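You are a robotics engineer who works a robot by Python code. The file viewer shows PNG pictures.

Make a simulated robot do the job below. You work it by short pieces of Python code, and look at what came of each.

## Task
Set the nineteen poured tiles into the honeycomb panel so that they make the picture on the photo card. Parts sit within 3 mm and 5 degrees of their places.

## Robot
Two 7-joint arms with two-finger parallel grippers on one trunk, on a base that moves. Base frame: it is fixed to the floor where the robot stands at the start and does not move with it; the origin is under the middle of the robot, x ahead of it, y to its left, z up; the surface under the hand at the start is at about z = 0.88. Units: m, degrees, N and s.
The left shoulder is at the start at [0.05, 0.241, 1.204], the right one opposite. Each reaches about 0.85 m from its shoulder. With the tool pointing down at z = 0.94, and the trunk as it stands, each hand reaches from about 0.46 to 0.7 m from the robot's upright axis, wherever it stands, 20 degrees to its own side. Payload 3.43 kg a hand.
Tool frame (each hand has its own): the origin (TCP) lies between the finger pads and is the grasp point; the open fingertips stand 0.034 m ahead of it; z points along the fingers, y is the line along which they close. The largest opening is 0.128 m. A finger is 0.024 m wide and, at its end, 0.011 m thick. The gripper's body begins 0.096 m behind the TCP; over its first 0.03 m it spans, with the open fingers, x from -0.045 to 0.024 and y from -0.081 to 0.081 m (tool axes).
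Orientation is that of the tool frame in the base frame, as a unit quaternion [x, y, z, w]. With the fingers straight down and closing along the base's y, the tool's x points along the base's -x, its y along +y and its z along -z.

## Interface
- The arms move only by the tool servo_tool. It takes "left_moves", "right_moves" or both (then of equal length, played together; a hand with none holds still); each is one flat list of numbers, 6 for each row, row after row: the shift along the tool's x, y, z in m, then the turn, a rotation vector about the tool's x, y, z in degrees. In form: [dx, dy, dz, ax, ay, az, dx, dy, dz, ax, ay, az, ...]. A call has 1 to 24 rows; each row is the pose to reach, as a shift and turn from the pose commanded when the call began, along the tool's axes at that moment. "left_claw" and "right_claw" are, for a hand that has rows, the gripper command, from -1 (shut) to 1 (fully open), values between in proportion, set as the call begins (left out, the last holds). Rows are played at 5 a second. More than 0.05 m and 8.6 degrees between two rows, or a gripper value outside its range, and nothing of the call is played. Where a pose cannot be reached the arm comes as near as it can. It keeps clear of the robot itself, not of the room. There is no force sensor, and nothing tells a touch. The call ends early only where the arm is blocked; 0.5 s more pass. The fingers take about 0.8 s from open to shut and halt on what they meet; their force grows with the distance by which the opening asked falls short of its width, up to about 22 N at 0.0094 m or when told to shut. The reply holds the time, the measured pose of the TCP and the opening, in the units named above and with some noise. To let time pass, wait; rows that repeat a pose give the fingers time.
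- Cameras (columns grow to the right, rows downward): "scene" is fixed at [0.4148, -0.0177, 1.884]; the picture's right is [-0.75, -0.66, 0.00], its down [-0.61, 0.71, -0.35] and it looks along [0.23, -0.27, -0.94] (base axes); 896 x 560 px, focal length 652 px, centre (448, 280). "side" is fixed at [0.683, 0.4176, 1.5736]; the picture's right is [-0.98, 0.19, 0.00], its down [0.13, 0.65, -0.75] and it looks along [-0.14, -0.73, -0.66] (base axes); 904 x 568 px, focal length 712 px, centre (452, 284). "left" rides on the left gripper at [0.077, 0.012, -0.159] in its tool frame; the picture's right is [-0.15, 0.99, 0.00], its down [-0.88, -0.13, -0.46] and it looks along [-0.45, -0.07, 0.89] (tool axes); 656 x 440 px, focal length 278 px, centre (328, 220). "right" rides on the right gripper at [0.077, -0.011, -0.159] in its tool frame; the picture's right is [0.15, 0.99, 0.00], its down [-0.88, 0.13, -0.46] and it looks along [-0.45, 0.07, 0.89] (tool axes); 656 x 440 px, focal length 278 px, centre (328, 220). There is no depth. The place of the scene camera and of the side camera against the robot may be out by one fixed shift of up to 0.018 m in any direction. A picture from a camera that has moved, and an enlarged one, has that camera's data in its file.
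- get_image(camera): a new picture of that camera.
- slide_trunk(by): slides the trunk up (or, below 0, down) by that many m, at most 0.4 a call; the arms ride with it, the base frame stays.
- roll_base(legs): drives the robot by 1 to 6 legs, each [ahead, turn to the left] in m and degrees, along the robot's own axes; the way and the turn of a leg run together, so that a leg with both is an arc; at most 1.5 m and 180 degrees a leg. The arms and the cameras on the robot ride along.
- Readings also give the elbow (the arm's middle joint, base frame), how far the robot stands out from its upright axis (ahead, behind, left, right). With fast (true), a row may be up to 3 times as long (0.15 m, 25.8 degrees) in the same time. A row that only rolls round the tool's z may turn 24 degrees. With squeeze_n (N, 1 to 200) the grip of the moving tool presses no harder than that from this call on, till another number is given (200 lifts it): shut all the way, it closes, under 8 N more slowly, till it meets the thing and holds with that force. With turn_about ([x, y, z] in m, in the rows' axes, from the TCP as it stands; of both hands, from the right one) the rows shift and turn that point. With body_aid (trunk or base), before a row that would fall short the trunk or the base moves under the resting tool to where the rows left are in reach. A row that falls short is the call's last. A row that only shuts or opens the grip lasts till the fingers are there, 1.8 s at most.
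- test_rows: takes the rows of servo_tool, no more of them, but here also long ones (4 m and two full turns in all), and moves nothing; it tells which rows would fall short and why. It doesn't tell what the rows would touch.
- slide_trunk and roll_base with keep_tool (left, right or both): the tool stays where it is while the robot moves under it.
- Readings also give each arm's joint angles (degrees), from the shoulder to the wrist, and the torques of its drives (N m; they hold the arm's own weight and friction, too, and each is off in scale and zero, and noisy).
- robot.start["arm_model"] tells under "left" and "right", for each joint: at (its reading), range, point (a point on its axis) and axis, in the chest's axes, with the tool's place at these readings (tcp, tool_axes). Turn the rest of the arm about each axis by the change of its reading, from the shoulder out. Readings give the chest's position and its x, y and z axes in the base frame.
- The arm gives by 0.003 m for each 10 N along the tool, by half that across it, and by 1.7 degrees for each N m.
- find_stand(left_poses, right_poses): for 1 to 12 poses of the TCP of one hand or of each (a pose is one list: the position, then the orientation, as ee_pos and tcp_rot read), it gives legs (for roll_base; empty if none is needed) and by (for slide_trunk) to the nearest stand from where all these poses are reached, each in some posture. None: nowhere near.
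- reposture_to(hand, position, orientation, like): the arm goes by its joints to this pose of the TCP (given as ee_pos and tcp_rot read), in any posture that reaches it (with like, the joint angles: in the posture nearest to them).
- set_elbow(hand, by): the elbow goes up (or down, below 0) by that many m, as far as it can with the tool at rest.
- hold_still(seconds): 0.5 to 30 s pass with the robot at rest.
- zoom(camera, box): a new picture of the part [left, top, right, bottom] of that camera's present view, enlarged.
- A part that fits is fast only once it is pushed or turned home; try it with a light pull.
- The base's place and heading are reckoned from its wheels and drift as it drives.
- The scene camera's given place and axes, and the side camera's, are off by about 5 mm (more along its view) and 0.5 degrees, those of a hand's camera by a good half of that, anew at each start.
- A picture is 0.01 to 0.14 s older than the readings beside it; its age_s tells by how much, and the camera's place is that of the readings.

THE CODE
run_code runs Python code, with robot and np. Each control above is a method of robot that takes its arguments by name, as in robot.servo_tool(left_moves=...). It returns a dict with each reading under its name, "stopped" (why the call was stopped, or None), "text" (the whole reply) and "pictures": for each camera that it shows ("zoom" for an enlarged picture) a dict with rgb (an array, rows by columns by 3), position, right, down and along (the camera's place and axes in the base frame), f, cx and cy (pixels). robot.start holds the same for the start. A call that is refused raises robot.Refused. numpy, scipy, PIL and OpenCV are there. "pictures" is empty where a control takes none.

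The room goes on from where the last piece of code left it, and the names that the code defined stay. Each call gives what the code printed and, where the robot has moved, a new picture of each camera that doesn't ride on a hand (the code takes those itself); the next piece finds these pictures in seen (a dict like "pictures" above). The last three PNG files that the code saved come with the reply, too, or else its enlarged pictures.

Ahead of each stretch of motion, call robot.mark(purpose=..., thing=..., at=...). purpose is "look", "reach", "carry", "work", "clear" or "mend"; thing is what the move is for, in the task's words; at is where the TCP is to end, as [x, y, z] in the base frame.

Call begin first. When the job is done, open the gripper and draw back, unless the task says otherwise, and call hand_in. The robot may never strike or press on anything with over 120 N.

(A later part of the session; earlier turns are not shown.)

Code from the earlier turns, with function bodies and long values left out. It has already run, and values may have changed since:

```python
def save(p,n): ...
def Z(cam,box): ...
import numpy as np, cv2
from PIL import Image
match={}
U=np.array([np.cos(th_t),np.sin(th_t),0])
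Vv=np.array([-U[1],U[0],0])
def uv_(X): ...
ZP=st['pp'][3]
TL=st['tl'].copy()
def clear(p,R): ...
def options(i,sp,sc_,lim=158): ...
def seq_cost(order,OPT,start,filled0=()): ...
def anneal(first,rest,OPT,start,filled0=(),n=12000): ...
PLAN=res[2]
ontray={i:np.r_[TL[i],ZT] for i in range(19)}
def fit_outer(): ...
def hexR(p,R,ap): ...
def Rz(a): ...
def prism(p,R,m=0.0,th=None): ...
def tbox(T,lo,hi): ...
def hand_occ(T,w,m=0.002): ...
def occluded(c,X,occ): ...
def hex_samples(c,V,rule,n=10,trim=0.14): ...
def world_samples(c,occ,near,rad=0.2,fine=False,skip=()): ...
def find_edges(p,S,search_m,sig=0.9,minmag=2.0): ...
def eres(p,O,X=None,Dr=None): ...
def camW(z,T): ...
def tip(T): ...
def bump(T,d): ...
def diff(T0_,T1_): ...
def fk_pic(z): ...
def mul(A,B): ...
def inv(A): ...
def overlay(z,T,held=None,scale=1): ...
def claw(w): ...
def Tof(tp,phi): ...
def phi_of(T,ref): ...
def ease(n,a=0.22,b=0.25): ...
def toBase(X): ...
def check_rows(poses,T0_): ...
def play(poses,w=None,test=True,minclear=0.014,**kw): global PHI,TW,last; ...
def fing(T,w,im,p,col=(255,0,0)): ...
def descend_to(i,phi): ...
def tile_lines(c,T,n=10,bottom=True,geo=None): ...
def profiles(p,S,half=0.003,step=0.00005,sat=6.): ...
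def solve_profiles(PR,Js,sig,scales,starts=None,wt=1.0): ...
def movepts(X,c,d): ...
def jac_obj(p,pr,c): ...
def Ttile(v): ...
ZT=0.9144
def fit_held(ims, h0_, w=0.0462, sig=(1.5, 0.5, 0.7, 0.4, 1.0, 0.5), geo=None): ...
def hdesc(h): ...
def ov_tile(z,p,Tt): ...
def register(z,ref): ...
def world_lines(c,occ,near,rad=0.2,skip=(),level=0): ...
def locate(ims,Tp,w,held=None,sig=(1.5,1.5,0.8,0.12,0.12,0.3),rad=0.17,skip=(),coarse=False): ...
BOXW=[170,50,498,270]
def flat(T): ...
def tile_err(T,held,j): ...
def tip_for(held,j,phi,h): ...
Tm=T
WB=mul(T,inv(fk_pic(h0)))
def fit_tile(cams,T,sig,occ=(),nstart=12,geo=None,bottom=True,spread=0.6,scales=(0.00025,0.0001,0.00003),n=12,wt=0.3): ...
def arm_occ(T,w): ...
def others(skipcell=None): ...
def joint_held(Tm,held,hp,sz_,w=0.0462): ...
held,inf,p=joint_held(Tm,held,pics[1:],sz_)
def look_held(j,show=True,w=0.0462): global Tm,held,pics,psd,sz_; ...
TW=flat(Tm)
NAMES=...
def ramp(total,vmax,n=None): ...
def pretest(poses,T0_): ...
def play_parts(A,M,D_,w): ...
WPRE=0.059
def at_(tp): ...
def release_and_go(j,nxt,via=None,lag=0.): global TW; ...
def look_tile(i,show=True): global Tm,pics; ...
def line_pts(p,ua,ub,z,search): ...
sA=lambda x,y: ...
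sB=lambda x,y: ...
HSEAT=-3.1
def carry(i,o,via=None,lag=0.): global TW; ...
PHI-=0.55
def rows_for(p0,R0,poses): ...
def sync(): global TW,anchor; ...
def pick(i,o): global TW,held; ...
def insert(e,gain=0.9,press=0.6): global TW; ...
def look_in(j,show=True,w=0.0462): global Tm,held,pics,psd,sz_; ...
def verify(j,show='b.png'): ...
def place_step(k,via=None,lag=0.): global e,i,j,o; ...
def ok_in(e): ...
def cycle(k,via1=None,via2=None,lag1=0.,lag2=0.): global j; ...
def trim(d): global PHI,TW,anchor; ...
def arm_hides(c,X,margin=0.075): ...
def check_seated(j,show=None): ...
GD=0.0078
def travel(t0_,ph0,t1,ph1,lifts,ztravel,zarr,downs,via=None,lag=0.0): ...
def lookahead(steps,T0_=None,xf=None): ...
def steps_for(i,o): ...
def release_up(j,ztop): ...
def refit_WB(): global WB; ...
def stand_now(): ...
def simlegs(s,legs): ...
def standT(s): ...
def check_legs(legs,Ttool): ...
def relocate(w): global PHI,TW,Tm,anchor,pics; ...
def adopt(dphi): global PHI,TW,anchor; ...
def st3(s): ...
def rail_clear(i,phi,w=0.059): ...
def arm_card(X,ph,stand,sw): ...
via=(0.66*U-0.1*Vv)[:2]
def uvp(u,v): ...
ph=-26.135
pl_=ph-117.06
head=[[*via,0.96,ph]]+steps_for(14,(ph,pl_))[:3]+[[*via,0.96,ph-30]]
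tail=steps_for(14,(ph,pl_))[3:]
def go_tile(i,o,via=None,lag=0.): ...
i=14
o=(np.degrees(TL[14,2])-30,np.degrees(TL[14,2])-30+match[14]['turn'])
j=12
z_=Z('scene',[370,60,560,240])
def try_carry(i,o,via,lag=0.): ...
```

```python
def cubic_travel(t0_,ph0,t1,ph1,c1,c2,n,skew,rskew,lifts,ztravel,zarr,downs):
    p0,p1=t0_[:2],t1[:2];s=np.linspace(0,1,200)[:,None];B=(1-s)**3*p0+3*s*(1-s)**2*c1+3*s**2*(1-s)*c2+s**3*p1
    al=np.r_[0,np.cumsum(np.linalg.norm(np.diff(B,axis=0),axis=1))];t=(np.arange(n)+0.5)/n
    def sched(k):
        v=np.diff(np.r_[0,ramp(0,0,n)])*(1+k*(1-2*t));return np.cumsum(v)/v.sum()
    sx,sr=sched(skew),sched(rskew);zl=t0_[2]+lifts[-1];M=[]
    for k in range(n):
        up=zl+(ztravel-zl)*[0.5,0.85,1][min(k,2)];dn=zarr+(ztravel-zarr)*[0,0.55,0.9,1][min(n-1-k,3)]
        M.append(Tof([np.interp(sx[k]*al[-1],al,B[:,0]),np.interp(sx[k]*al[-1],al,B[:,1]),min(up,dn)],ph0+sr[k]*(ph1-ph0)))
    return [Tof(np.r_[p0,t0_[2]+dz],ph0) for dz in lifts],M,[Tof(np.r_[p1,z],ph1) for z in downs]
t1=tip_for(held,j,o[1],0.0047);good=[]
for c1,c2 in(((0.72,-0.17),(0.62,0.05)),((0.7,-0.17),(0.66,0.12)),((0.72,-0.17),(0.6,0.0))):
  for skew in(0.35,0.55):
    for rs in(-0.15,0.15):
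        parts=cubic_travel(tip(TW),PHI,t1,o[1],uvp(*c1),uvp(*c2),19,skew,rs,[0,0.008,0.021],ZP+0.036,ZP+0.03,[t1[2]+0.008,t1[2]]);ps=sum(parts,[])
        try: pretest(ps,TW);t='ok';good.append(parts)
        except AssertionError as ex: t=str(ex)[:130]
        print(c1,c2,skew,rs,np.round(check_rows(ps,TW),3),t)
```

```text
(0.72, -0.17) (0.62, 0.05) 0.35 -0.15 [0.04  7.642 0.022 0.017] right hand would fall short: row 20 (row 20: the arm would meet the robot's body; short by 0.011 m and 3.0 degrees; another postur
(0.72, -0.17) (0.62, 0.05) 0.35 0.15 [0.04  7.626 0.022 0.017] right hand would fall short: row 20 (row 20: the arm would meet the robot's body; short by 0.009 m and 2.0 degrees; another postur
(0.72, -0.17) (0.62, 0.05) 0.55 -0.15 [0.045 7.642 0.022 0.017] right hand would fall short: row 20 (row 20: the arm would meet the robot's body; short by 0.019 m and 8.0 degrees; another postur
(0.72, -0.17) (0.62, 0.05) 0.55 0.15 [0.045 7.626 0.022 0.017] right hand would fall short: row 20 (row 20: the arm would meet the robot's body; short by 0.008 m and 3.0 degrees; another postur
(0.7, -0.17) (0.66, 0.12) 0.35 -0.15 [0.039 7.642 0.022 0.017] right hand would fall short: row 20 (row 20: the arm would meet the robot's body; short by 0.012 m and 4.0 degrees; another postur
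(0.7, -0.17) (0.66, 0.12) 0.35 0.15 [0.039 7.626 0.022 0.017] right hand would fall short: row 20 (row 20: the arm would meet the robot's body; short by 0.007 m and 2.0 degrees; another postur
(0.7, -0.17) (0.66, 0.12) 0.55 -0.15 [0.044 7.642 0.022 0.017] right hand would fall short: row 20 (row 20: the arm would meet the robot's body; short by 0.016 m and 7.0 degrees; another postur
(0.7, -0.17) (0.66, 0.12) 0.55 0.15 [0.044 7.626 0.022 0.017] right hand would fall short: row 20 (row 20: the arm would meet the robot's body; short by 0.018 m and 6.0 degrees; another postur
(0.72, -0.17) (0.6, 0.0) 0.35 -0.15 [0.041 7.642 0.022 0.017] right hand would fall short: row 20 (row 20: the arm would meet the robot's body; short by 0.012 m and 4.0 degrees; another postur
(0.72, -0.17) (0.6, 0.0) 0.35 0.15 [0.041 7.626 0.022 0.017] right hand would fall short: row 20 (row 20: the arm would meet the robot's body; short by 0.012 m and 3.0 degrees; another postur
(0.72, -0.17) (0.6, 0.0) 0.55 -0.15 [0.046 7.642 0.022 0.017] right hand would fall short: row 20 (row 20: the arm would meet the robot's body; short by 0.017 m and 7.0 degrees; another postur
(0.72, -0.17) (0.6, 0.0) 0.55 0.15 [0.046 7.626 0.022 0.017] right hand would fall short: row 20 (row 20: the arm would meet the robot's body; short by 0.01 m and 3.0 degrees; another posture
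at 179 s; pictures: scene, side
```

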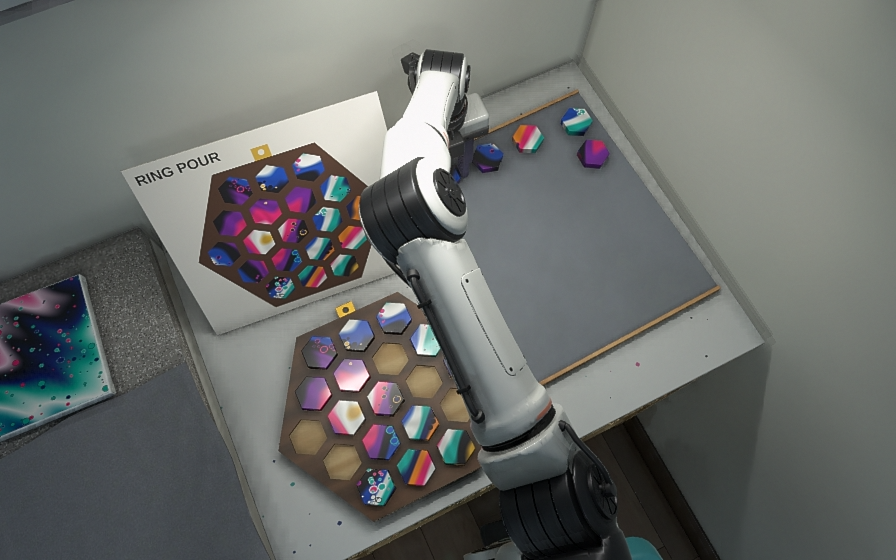

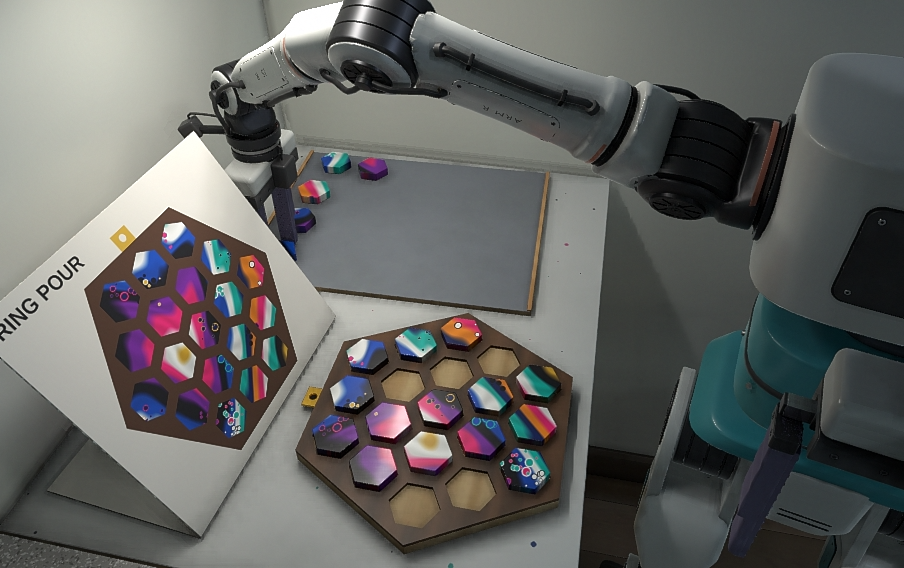

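```python
r=robot.set_elbow(hand='right',by=0.02);last=r;print(r['text'][:900])
res_={}
for vv in((0.7,-0.2),(0.7,-0.12)):
    res_[vv]=try_carry(i,o,uvp(*vv),0);print(vv,res_[vv])
okv=[vv for vv in res_ if res_[vv][2]=='ok']
if okv:
    carry(i,o,uvp(*okv[0]));e=look_held(j)
```

```text
time: 180.1
left_ee_pos: [0.3812, 0.2513, 1.1422]
left_tcp_rot: [-0.461, 0.888, 0.0, 0.0]
left_grip_width: 0.1281
left_joint angles: [106.2, 0.8, -75.6, 86.3, 105.8, -105.1, 89.7]
left_joint torques: [11.62, 2.23, 6.47, -1.06, 0.02, 0.03, 0.08]
left_elbow: [0.1355, 0.4023, 1.2963]
right_ee_pos: [0.7759, -0.4333, 0.9294]
right_tcp_rot: [0.975, -0.223, 0.0, 0.003]
right_grip_width: 0.0587
right_joint angles: [160.6, 62.8, 89.7, 63.9, 23.8, 55.6, -23.4]
right_joint torques: [0.1, -16.19, -3.17, -5.51, 0.03, 0.16, 0.06]
right_elbow: [0.6017, -0.239, 1.3197]
trunk travel left (down, up): [-0.375, 0.026]
robot x, y, heading: [0.1186, -0.0144, 55.0]
stands out: [0.418, 0.28, 0.296, 0.877]
chest position: [0.1204, -0.013, 1.2033]
chest axes: [[0.5758, 0.8176, 0.0002], [-0.8176, 0.5758, 0.0], [-0.0001, -0.0001, 1.0]]
(0.7, -0.2) (21, array([0.039, 8.346, 0.022, 0.017]), "right hand would fall short: row 17 (row 17: the arm would meet the robot's body; short by 0.029 m and 6.0 degrees; another postur")
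(0.7, -0.12) (21, array([0.045, 8.346, 0.022, 0.017]), "right hand would fall short: row 16 (row 16: the arm would meet the robot's body; short by 0.018 m and 5.0 degrees; another postur")
at 180 s; pictures: scene, side
```

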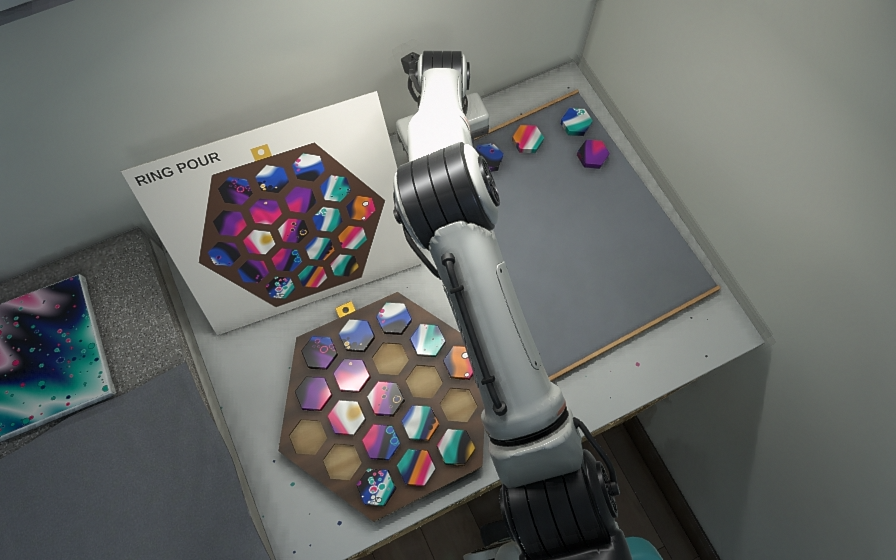

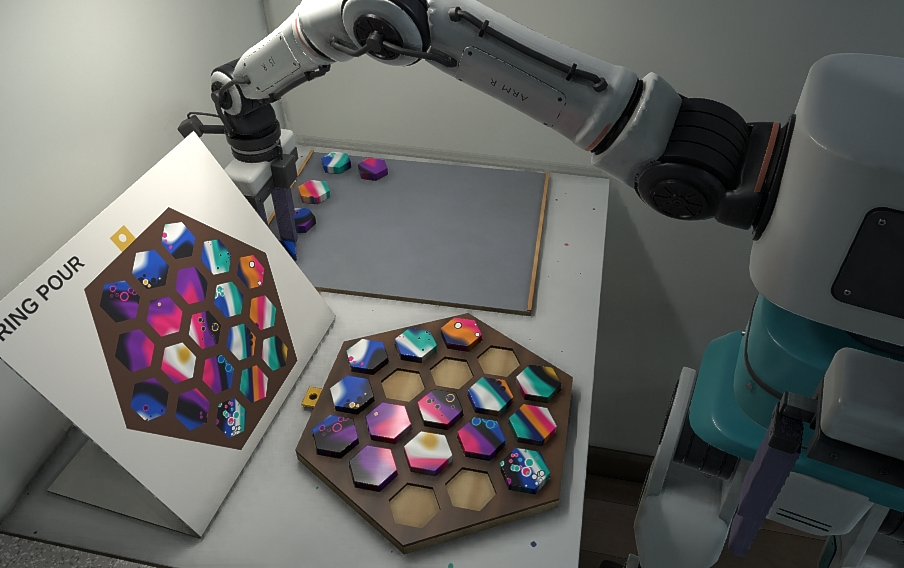

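```python
s0=stand_now();DT=10.
Tb0=standT(s0);Tb1=standT(s0+[0,0,DT])
goal=Tof(np.r_[tip_for(held,j,o[1],0.0047)[:2],ZP+0.042],o[1]);pre=mul(Tb0,mul(inv(Tb1),goal));print(uv_(tip(pre)))
A,M,D_=travel(tip(TW),PHI,tip(pre),o[1]-DT,[0,0.008,0.021],ZP+0.046,ZP+0.042,[],uvp(0.71,-0.17))
pretest(A+M,TW)
c,e_,Tend=check_legs([[0,DT]],pre)
robot.mark(purpose='carry',thing=NAMES[i],at=at_(tip_for(held,j,o[1],HSEAT/1000)))
r=play_parts(A,M,[],0.036);ontray.pop(i);assert 0.044<r['right_grip_width']<0.048
r=robot.roll_base(legs=[[0,DT]]);last=r;print(r['stopped'],r['robot x, y, heading'],r['right_joint angles'])
def relocate(w,held_=None):
    global Tm,pics
    h0=Z('right',BOXW);h1=robot.get_image(camera='right')['pictures']['right'];pics=(h0,h1)
    Tf=mul(WB,fk_pic(h0));Tm,info=locate([h0,h1],Tf,w,held_,coarse=True,rad=0.3);print('meas-fk',diff(Tf,Tm).round(2),info)
    Image.fromarray(np.hstack([overlay(h0,Tm,held_),overlay(h1,Tm,held_)])).save('a.png')
relocate(0.046,held);print(tile_err(Tm,held,j))
```

```text
[0.562 0.165 0.953]
from [ 0.118  0.038 77.946] to [ 0.118  0.038 87.946] shoulder [0.36  0.079] hand wall/card [0.39  0.179] body max u 0.373 min v -0.277
   tile 0  d=0.680 dir=-127 d=0.226 dir=-87
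   tile 1  d=0.624 dir=-131 d=0.282 dir=-81
   tile 5  d=0.630 dir=-120 d=0.175 dir=-97
   tile 9  d=0.589 dir=-114 d=0.296 dir=-48
   tile 14  d=0.554 dir=-106 d=0.235 dir=-45
t=184.8 rows=20 w=0.0459 q=[126, -17, 115, 142, 76, 56, 95] elbow uvz=[0.344, 0.293, 1.387] chest z=1.204 wall 0.022 card 0.017 
None [0.121, -0.0143, 64.6] [134.6, -12.6, 120.8, 141.7, 70.2, 46.9, 98.9]
meas-fk [ 0.41  0.41  1.16 -0.02  0.06 -0.09] {'n': 1680, 'score': 2.14, 'bg': 0.88}
[ 0.08208  0.18464 35.81342 -0.01528  0.37549]
at 187 s; pictures: scene, side, a.png
```

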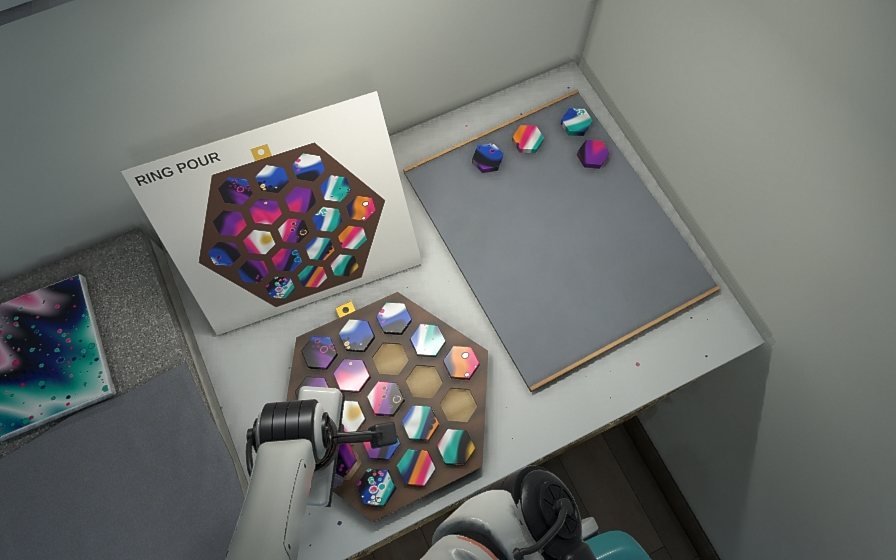

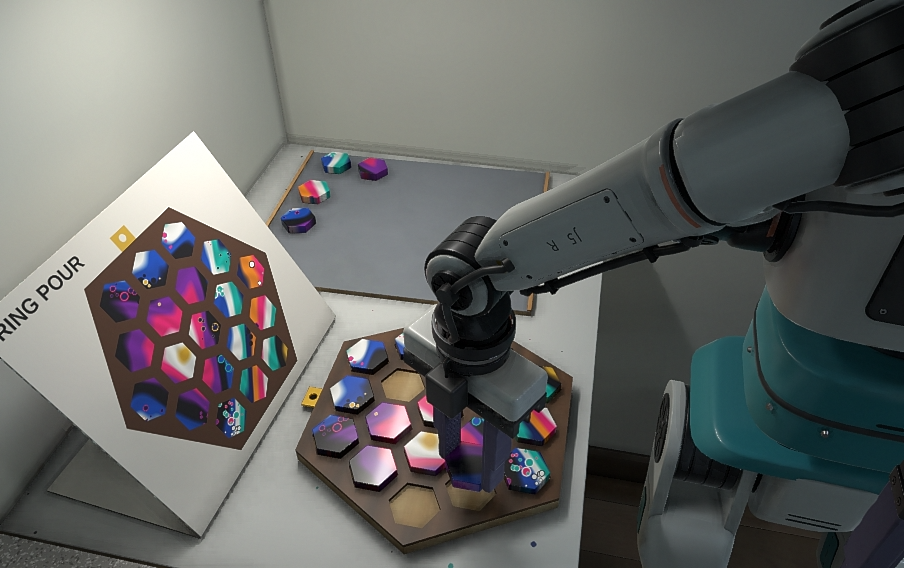

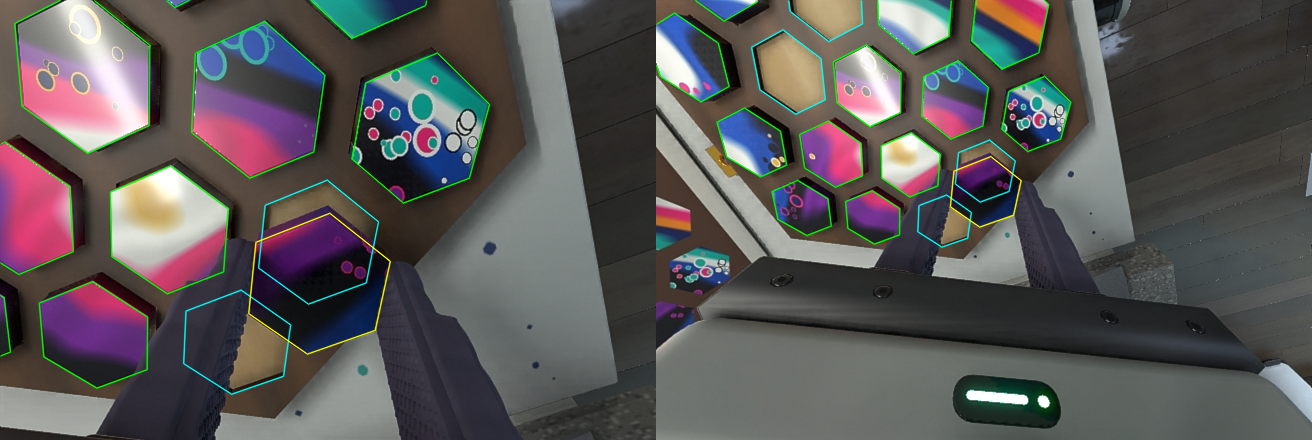

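```python
def lower_and_insert():
    global e
    t0_=tip(TW);t1=tip_for(held,j,o[1],0.0047)
    play([Tof(np.r_[t1[:2],t0_[2]+b*(t1-t0_)[2]],o[1]-0.15) for b in(0.3,0.65,0.9,1)])
    e=look_held(j)
    assert np.abs(e[:2]).max()<3.0 and 3.0<e[2]<6.5 and abs(e[3])<1.5 and e[4]<2,e
    insert(e);e=look_in(j);print(ok_in(e))
adopt(10);lower_and_insert()
print(stand_now())
SB1=st3(stand_now())
for o_ in options(9,SB1,SB1,165):
    print([round(float(v),3) for v in o_],lookahead([[*tip(TW)[:2],0.955,PHI],[*uvp(0.66,0.05),0.955,(PHI+o_[0])/2]]+steps_for(9,o_)[:3]+[[*uvp(0.68,0.04),0.955,(o_[0]+o_[1])/2]]+steps_for(9,o_)[3:])[:140])
```

```text
t=188.4 rows=4 w=0.0459 q=[131, -8, 126, 142, 79, 42, 92] elbow uvz=[0.343, 0.321, 1.411] chest z=1.204 wall 0.415 card 0.207 
  held [-0.01 -0.11 25.81  0.46  0.26  0.03] {'n': 480, 'score': 1.66, 'bg': 0.58, 'per': [168, 168, 144]} | meas-cmd [ 0.39 -0.55 -0.67 -0.19  0.22  0.3 ] {'n': 528, 'score': 1.89, 'bg': 0.6} 
  tile err [ 1.02 -0.36  4.42  0.01  0.73]
t=189.6 rows=5 w=0.0459 q=[130, -7, 127, 142, 82, 42, 91] elbow uvz=[0.35, 0.323, 1.407] chest z=1.204 wall 0.415 card 0.207 
  held [-0.03 -0.14 25.84  0.47  0.21  0.06] 1.67 | meas-cmd [-0.6   0.1   0.88 -0.17  0.22  0.27] 1.87 
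  in pocket [-0.45  0.07 -2.86 -0.05  0.68]
True
[ 0.11687  0.04019 87.52745]
[-188.474, -22.886, 123.117, -21.412, 0.069, 0.1] every row is in reach
[-128.474, 37.114, 63.117, -81.412, 0.058, 0.108] every row is in reach
[-68.474, 97.114, 3.117, -141.412, 0.025, 0.108] every row is in reach
[-8.474, -202.886, -56.883, 158.588, 0.019, 0.1] every row is in reach
[51.526, -142.886, -116.883, 98.588, 0.058, 0.055] every row is in reach
at 190 s; pictures: scene, side, a.png, c.png
```

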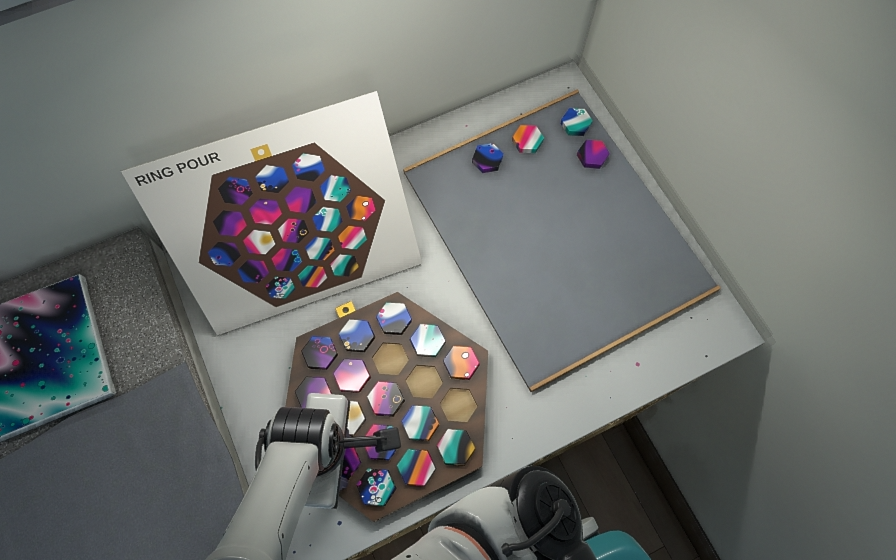

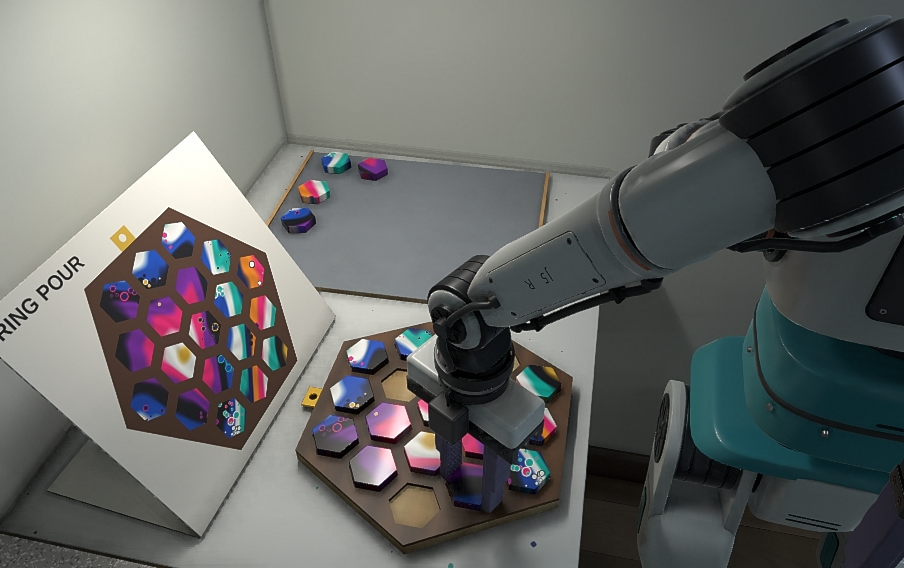

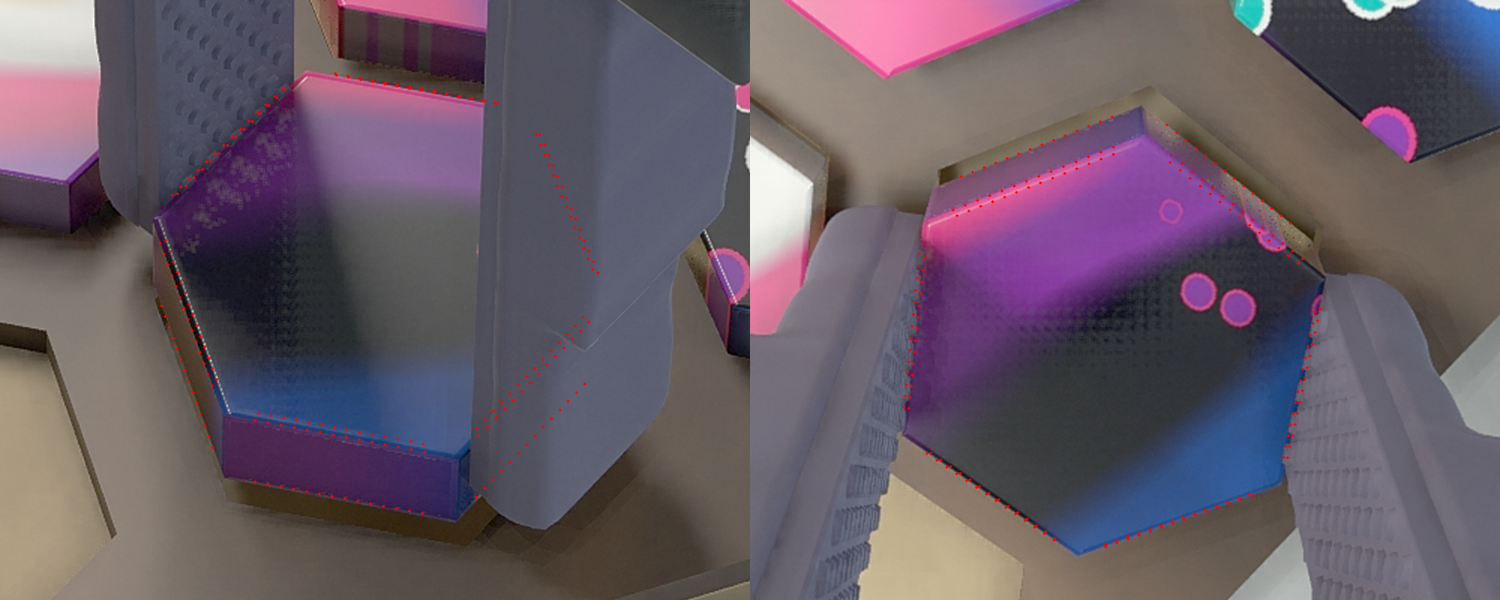

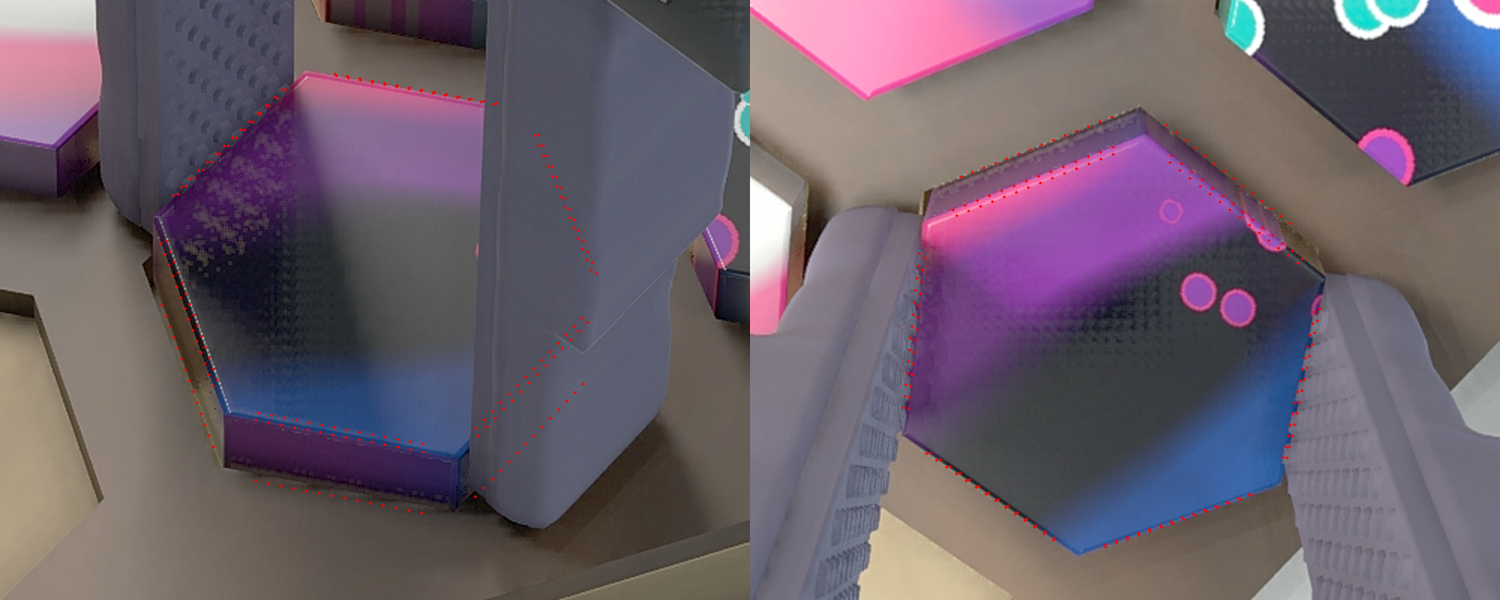

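```python
_auto_travel=travel
def travel(t0_,ph0,t1,ph1,lifts,ztravel,zarr,downs,via=None,lag=0.0):
    if via is not None and np.ndim(via)==2:
        for n in range(6,30):
            out=cubic_travel(t0_,ph0,t1,ph1,via[0],via[1],n,0,0,lifts,ztravel,zarr,downs);c=check_rows(out[1],out[0][-1])
            if c[0]<0.047 and c[1]<8.5: return out
    return _auto_travel(t0_,ph0,t1,ph1,lifts,ztravel,zarr,downs,via,lag)
def opt(k,ph):
    a=ph+(np.degrees(TL[k,2])+90-ph+30)%60-30;return a
a=opt(9,-188);PLAN=PLAN[:14]+[(14,o),(9,(a,a+match[9]['turn']))];print(PLAN[-1])
VV=np.array([uvp(0.65,0.15),uvp(0.66,-0.2)])
cycle(15,VV,np.array([uvp(0.68,-0.2),uvp(0.66,0.1)]))
```

```text
(9, (np.float64(-188.4736264795065), np.float64(-22.88583917323342)))
t=191.0 rows=3 w=0.0507 q=[133, -10, 124, 142, 76, 44, 95] elbow uvz=[0.333, 0.314, 1.416] chest z=1.204 wall 0.415 card 0.207 
t=194.7 rows=16 w=0.0590 q=[144, 96, 26, 41, 101, 93, 119] elbow uvz=[0.663, 0.027, 1.195] chest z=1.206 wall 0.069 card 0.081 
  at tile 9 meas-cmd [-0.93  0.52  0.06 -0.03  0.03 -0.08] {'n': 227, 'score': 1.76, 'bg': 0.57}
  seated 12 [-0.35  0.03 10.47 -0.19  0.75] {'n': 288, 'score': 1.95, 'bg': 0.64, 'per': [144, 144]}
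t=195.7 rows=4 w=0.0590 q=[146, 98, 27, 39, 99, 89, 120] elbow uvz=[0.665, 0.021, 1.189] chest z=1.206 wall 0.069 card 0.098 
t=197.3 rows=3 w=0.0461 q=[142, 97, 27, 40, 102, 92, 120] elbow uvz=[0.662, 0.024, 1.191] chest z=1.206 wall 0.069 card 0.098 
t=202.4 rows=24 w=0.0461 q=[136, 3, 128, 129, 62, 36, -14] elbow uvz=[0.404, 0.3, 1.43] chest z=1.203 wall 0.079 card 0.063 
  held [-0.27 -0.25 27.37 -0.29 -0.25  0.17] {'n': 344, 'score': 1.7, 'bg': 0.61, 'per': [168, 168, 8]} | meas-cmd [ 0.56  0.71  0.73 -0.12  0.06  0.14] {'n': 499, 'score': 1.75, 'bg': 0.64} 
  tile err [-0.33  1.26  4.26  0.17  0.5 ]
t=203.7 rows=5 w=0.0461 q=[136, 5, 128, 129, 63, 35, -15] elbow uvz=[0.412, 0.299, 1.425] chest z=1.203 wall 0.323 card 0.173 
  held [-0.38 -0.26 27.67 -0.4  -0.47  0.1 ] 1.7 | meas-cmd [-0.03 -0.59  0.37 -0.1   0.04  0.26] 1.79 
  in pocket [-0.21 -0.42 -3.62  0.25  0.69]
True
at 204 s; pictures: scene, side, b.png, a.png, c.png
```

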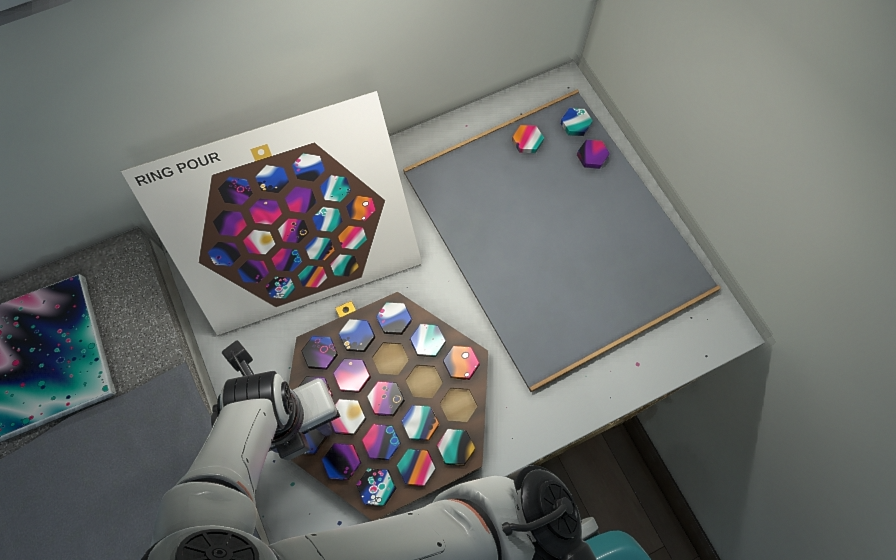

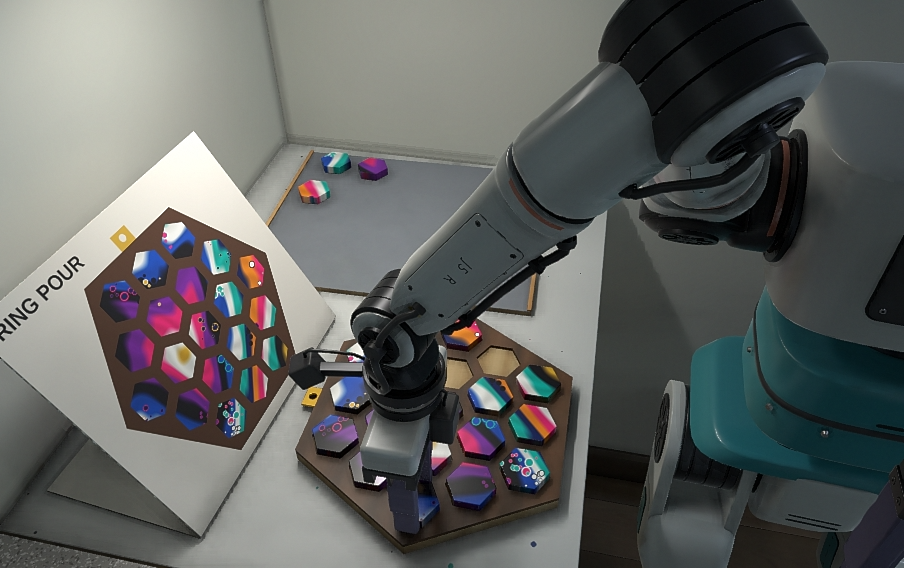

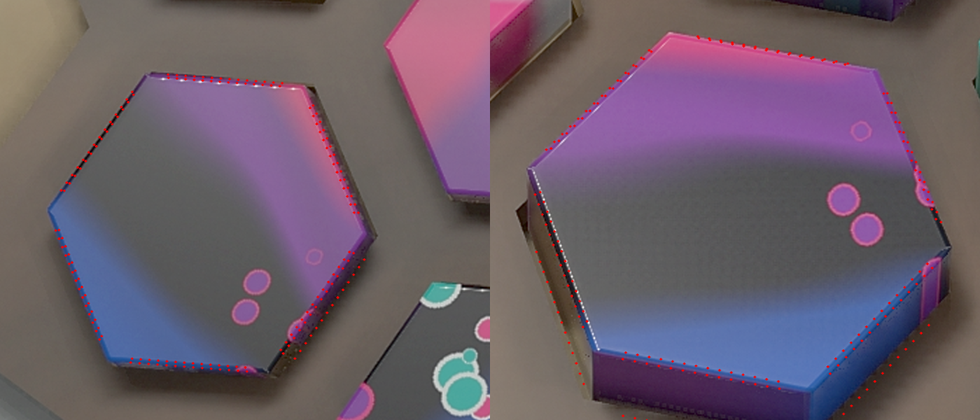

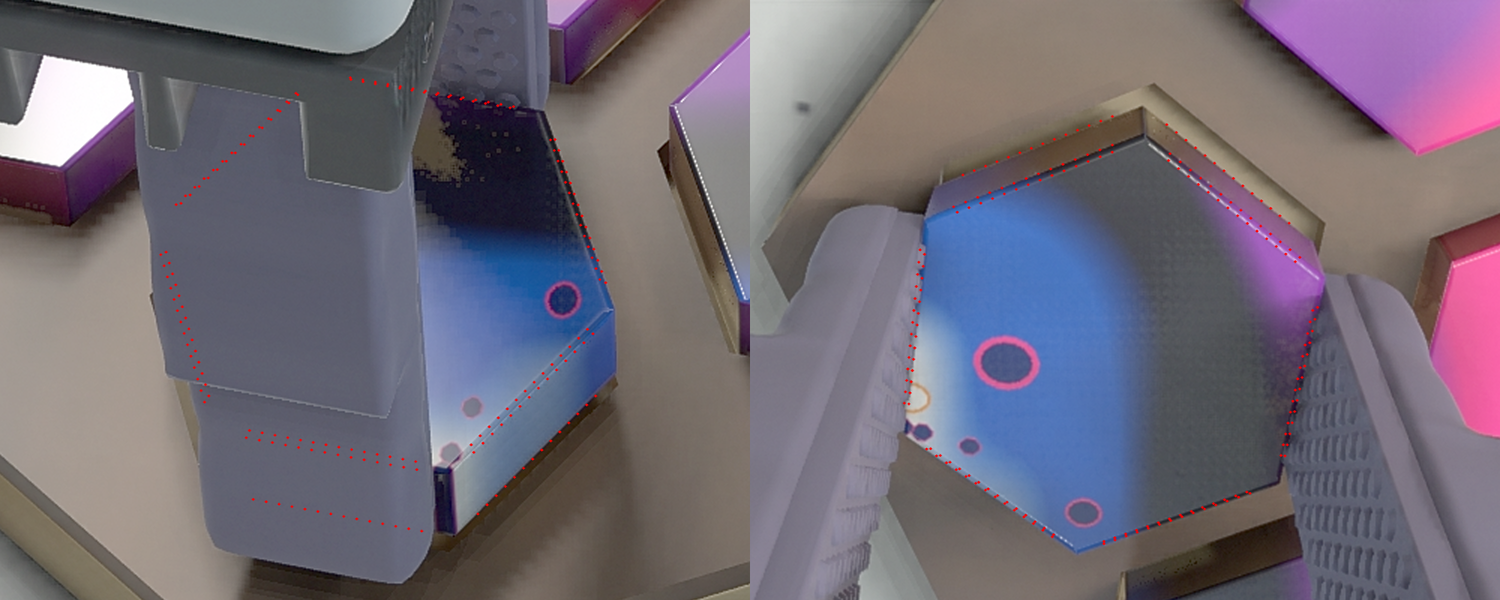

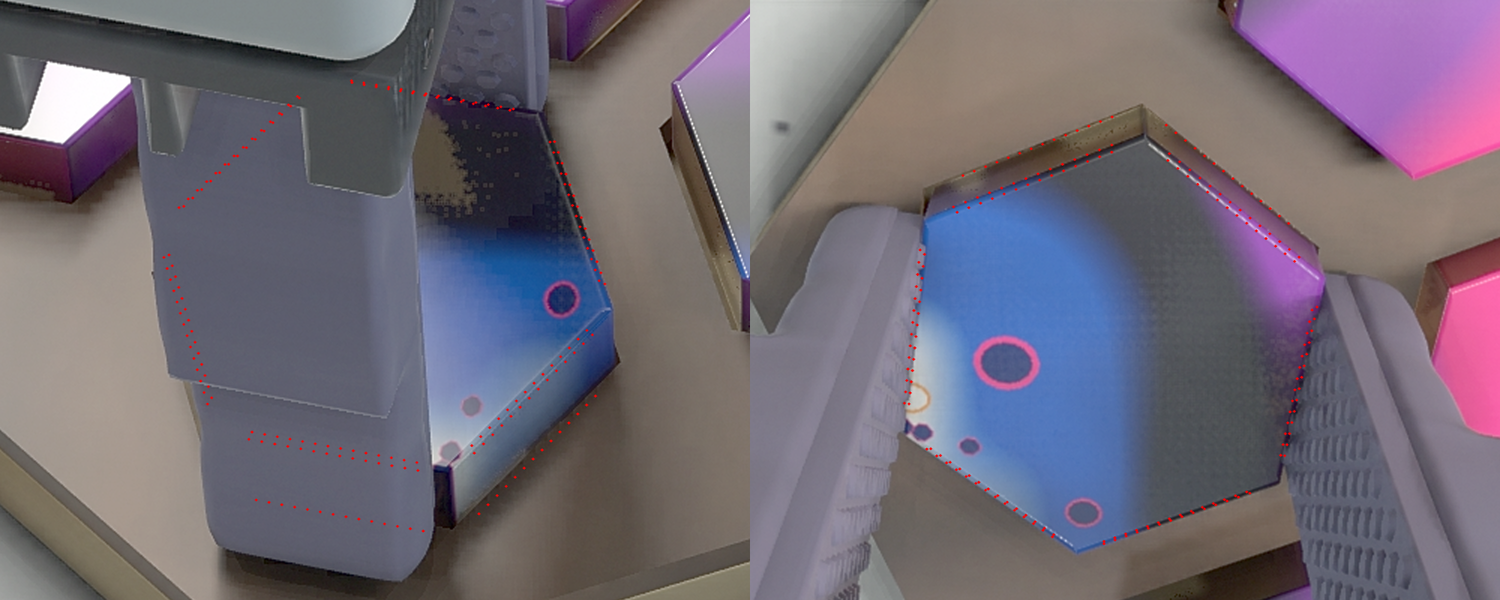

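```python
refit_WB();s0=stand_now();print(s0)
def emul(s1,steps):
    "reach test as if the base stood at s1 (hand riding along)"
    X=mul(standT(s0),inv(standT(s1)));out=[]
    for s in steps:
        out.append([*(X[0]+X[1]@np.array(s[:3])),s[3]+s0[2]-s1[2]])
    return lookahead([[*tip(TW)[:2],0.96,PHI]]+out)[:125]
a5=opt(5,-81);o5=(a5,a5+match[5]['turn']);a0=opt(0,-22);o0=(a0,a0+match[0]['turn']);a1=opt(1,35);o1=(a1,a1+match[1]['turn'])
def fine(k,o_,ztr=0.955):
    j_=match[k]['cell'];st_=steps_for(k,o_);a_,b_=np.array(st_[2]),np.array(st_[3])
    return st_[:3]+[a_+(b_-a_)*f for f in(0.3,0.55,0.72,0.84,0.92,0.97)]+st_[3:5]
for s1 in([0.095,-0.08,68],[0.095,-0.08,72],[0.1,-0.08,70],[0.09,-0.08,70]):
    s1=np.array(s1);print(s1)
    for k,o_ in((5,o5),(0,o0),(1,o1)): print('   ',k,emul(s1,fine(k,o_)))
```

```text
[ 0.1174   0.0402  87.45599]
[ 0.095 -0.08  68.   ]
    5 every row is in reach
    0 every row is in reach
    1 every row is in reach
[ 0.095 -0.08  72.   ]
    5 every row is in reach
    0 every row is in reach
    1 every row is in reach
[ 0.1  -0.08 70.  ]
    5 every row is in reach
    0 every row is in reach
    1 every row is in reach
[ 0.09 -0.08 70.  ]
    5 every row is in reach
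    0 every row is in reach
    1 every row is in reach
at 204 s; pictures: scene, side
```

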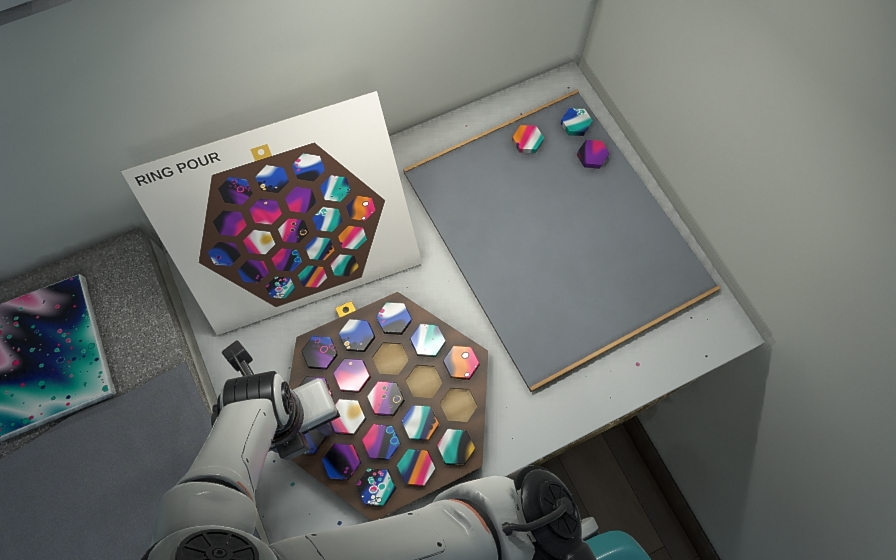

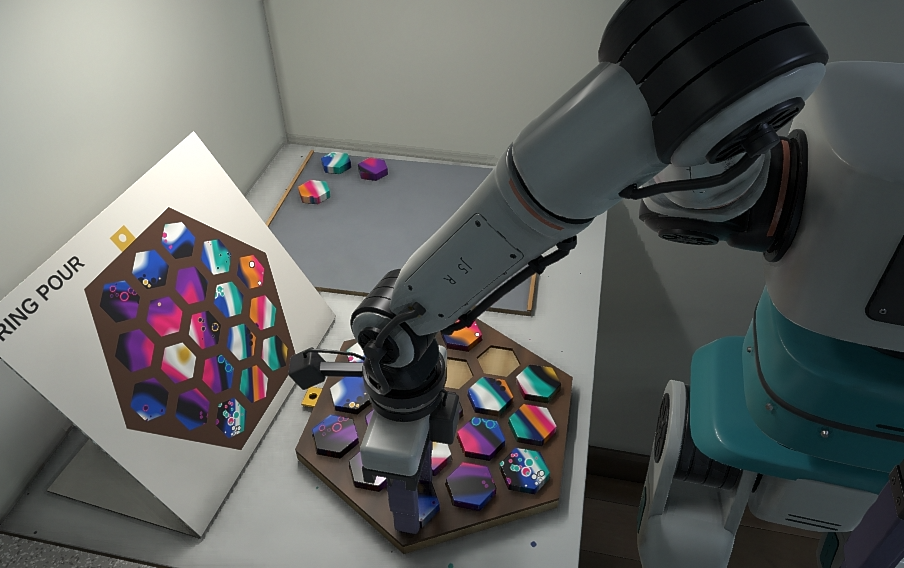

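```python
legs=[[-0.04,0],[-0.08,-19]]
c,e_,Tend=check_legs(legs,Tof(np.r_[tip(TW)[:2],0.968],PHI));assert c.min()>0.04
release_up(j,0.968)
robot.mark(purpose='reach',thing=NAMES[5],at=at_(np.r_[TL[5,:2],ZT-GD]))
r=robot.roll_base(legs=legs);last=r;print(r['stopped'],r['robot x, y, heading'],r['right_joint angles'])
relocate(0.051);adopt(-19);print(stand_now());verify(7)
check_legs([],TW)
print(lookahead([list(s) for s in fine(5,o5)]))
```

```text
from [ 0.117  0.04  87.456] to [ 0.099 -0.078 68.456] shoulder [ 0.342 -0.12 ] hand wall/card [0.285 0.132] body max u 0.366 min v -0.412
   tile 0  d=0.592 dir=-92 d=0.318 dir=-29
   tile 1  d=0.526 dir=-94 d=0.380 dir=-30
   tile 5  d=0.568 dir=-83 d=0.257 dir=-26
t=205.8 rows=5 w=0.0510 q=[140, -3, 122, 129, 55, 44, -8] elbow uvz=[0.371, 0.288, 1.446] chest z=1.203 wall 0.323 card 0.173 
None [0.0596, -0.1131, 45.3] [139.6, -3.0, 121.6, 129.1, 54.7, 44.1, -8.1]
meas-fk [-1.73  0.49 -1.05  0.04 -0.18  0.49] {'n': 1304, 'score': 2.08, 'bg': 0.92}
[ 0.09865 -0.08118 68.42376]
  seated 7 [-0.03 -1.21 10.04  0.14  1.15] {'n': 288, 'score': 2.18, 'bg': 0.68, 'per': [144, 144]}
  !! check cell 7
from [ 0.099 -0.081 68.424] to [ 0.099 -0.081 68.424] shoulder [ 0.341 -0.123] hand wall/card [0.285 0.131] body max u 0.359 min v -0.415
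   tile 0  d=0.591 dir=-91 d=0.321 dir=-28
   tile 1  d=0.525 dir=-93 d=0.382 dir=-30
   tile 5  d=0.567 dir=-82 d=0.260 dir=-26
every row is in reach
at 208 s; pictures: scene, side, a.png, b.png
```

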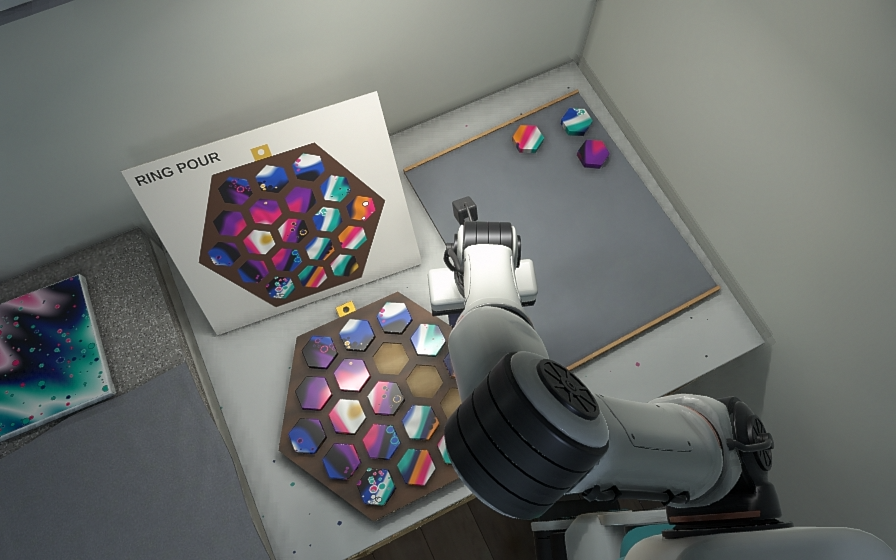

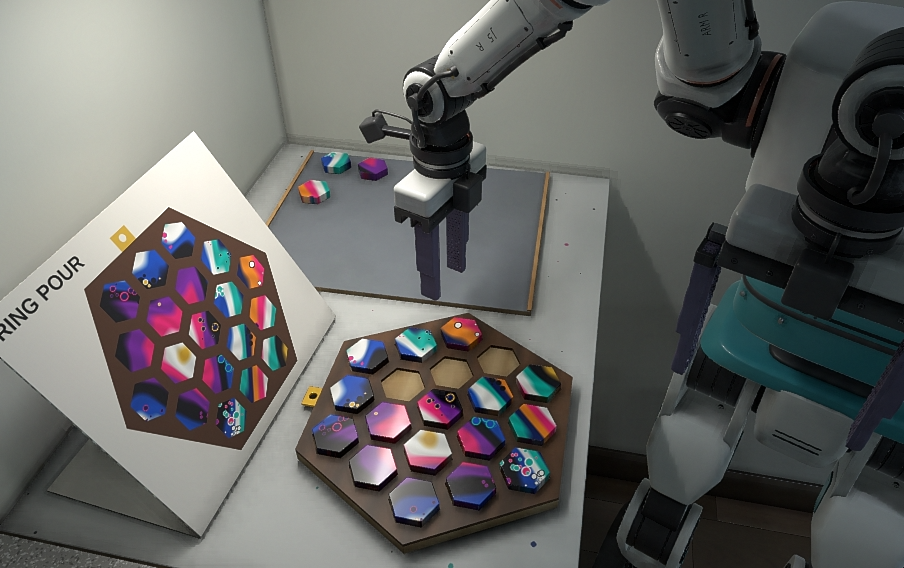

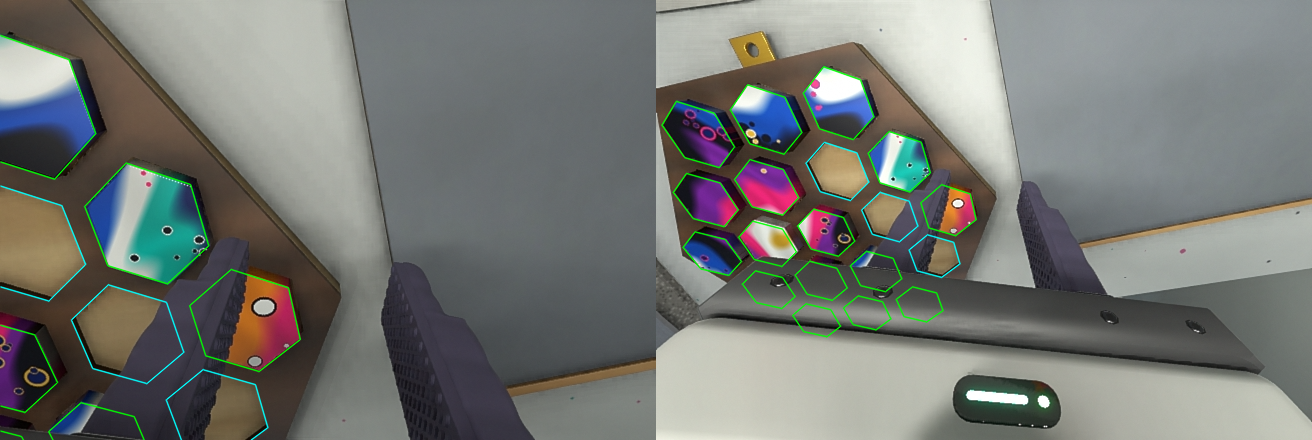

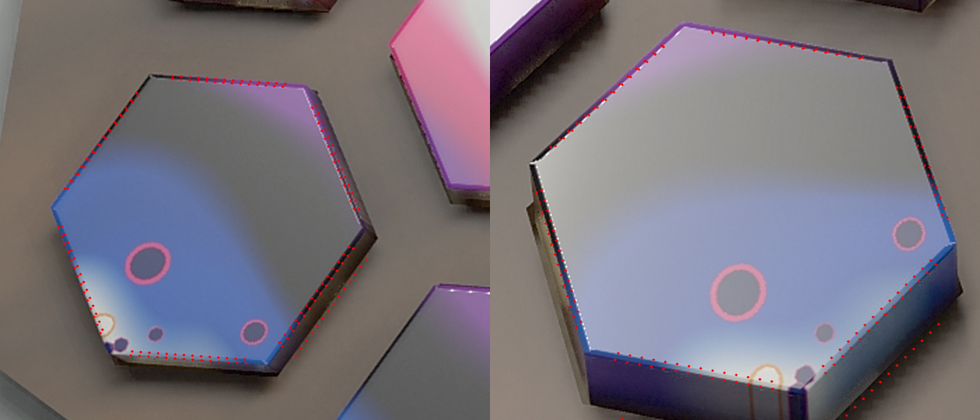

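```python
PLAN=PLAN[:16]+[(5,o5),(0,o0),(1,o1)]
i,o=PLAN[16];j=15
go_tile(i,o);inf=look_tile(i,show=False);d=diff(TW,Tm);assert inf['score']>1.2 and np.abs(d[:2]).max()<3.5
place_step(16);print(ok_in(e))
```

```text
card clearance along the way [np.float64(0.114), np.float64(0.095), np.float64(0.084), np.float64(0.091), np.float64(0.098), np.float64(0.109), np.float64(0.131), np.float64(0.16), np.float64(0.18), np.float64(0.186)]
t=210.8 rows=11 w=0.0590 q=[122, 59, 102, 52, 50, 71, 25] elbow uvz=[0.64, -0.11, 1.286] chest z=1.204 wall 0.035 card 0.084 
  at tile 5 meas-cmd [-2.35 -2.09  0.55 -0.03  0.01 -0.16] {'n': 252, 'score': 1.83, 'bg': 0.54}
t=211.9 rows=4 w=0.0590 q=[118, 61, 108, 51, 50, 69, 26] elbow uvz=[0.646, -0.112, 1.274] chest z=1.204 wall 0.035 card 0.186 
t=216.8 rows=18 w=0.0457 q=[139, -14, 144, 136, 68, 34, 42] elbow uvz=[0.361, 0.093, 1.439] chest z=1.204 wall 0.035 card 0.087 
  held [ 0.18  0.05 26.1   0.39  0.68  0.22] {'n': 515, 'score': 1.58, 'bg': 0.55, 'per': [168, 168, 179]} | meas-cmd [ 1.54  1.3  -1.43 -0.21  0.27  0.31] {'n': 416, 'score': 1.82, 'bg': 0.59} 
  tile err [1.52 1.64 3.37 0.01 0.86]
t=218.2 rows=5 w=0.0457 q=[139, -12, 145, 136, 69, 33, 41] elbow uvz=[0.368, 0.096, 1.434] chest z=1.204 wall 0.395 card 0.191 
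  held [ 0.27 -0.1  26.16 -0.14  0.45  0.37] 1.64 | meas-cmd [ 0.04  0.4   0.64 -0.13  0.18  0.3 ] 1.8 
  in pocket [ 0.22  0.53 -3.12 -0.16  0.65]
True
at 218 s; pictures: scene, side, a.png, c.png
```

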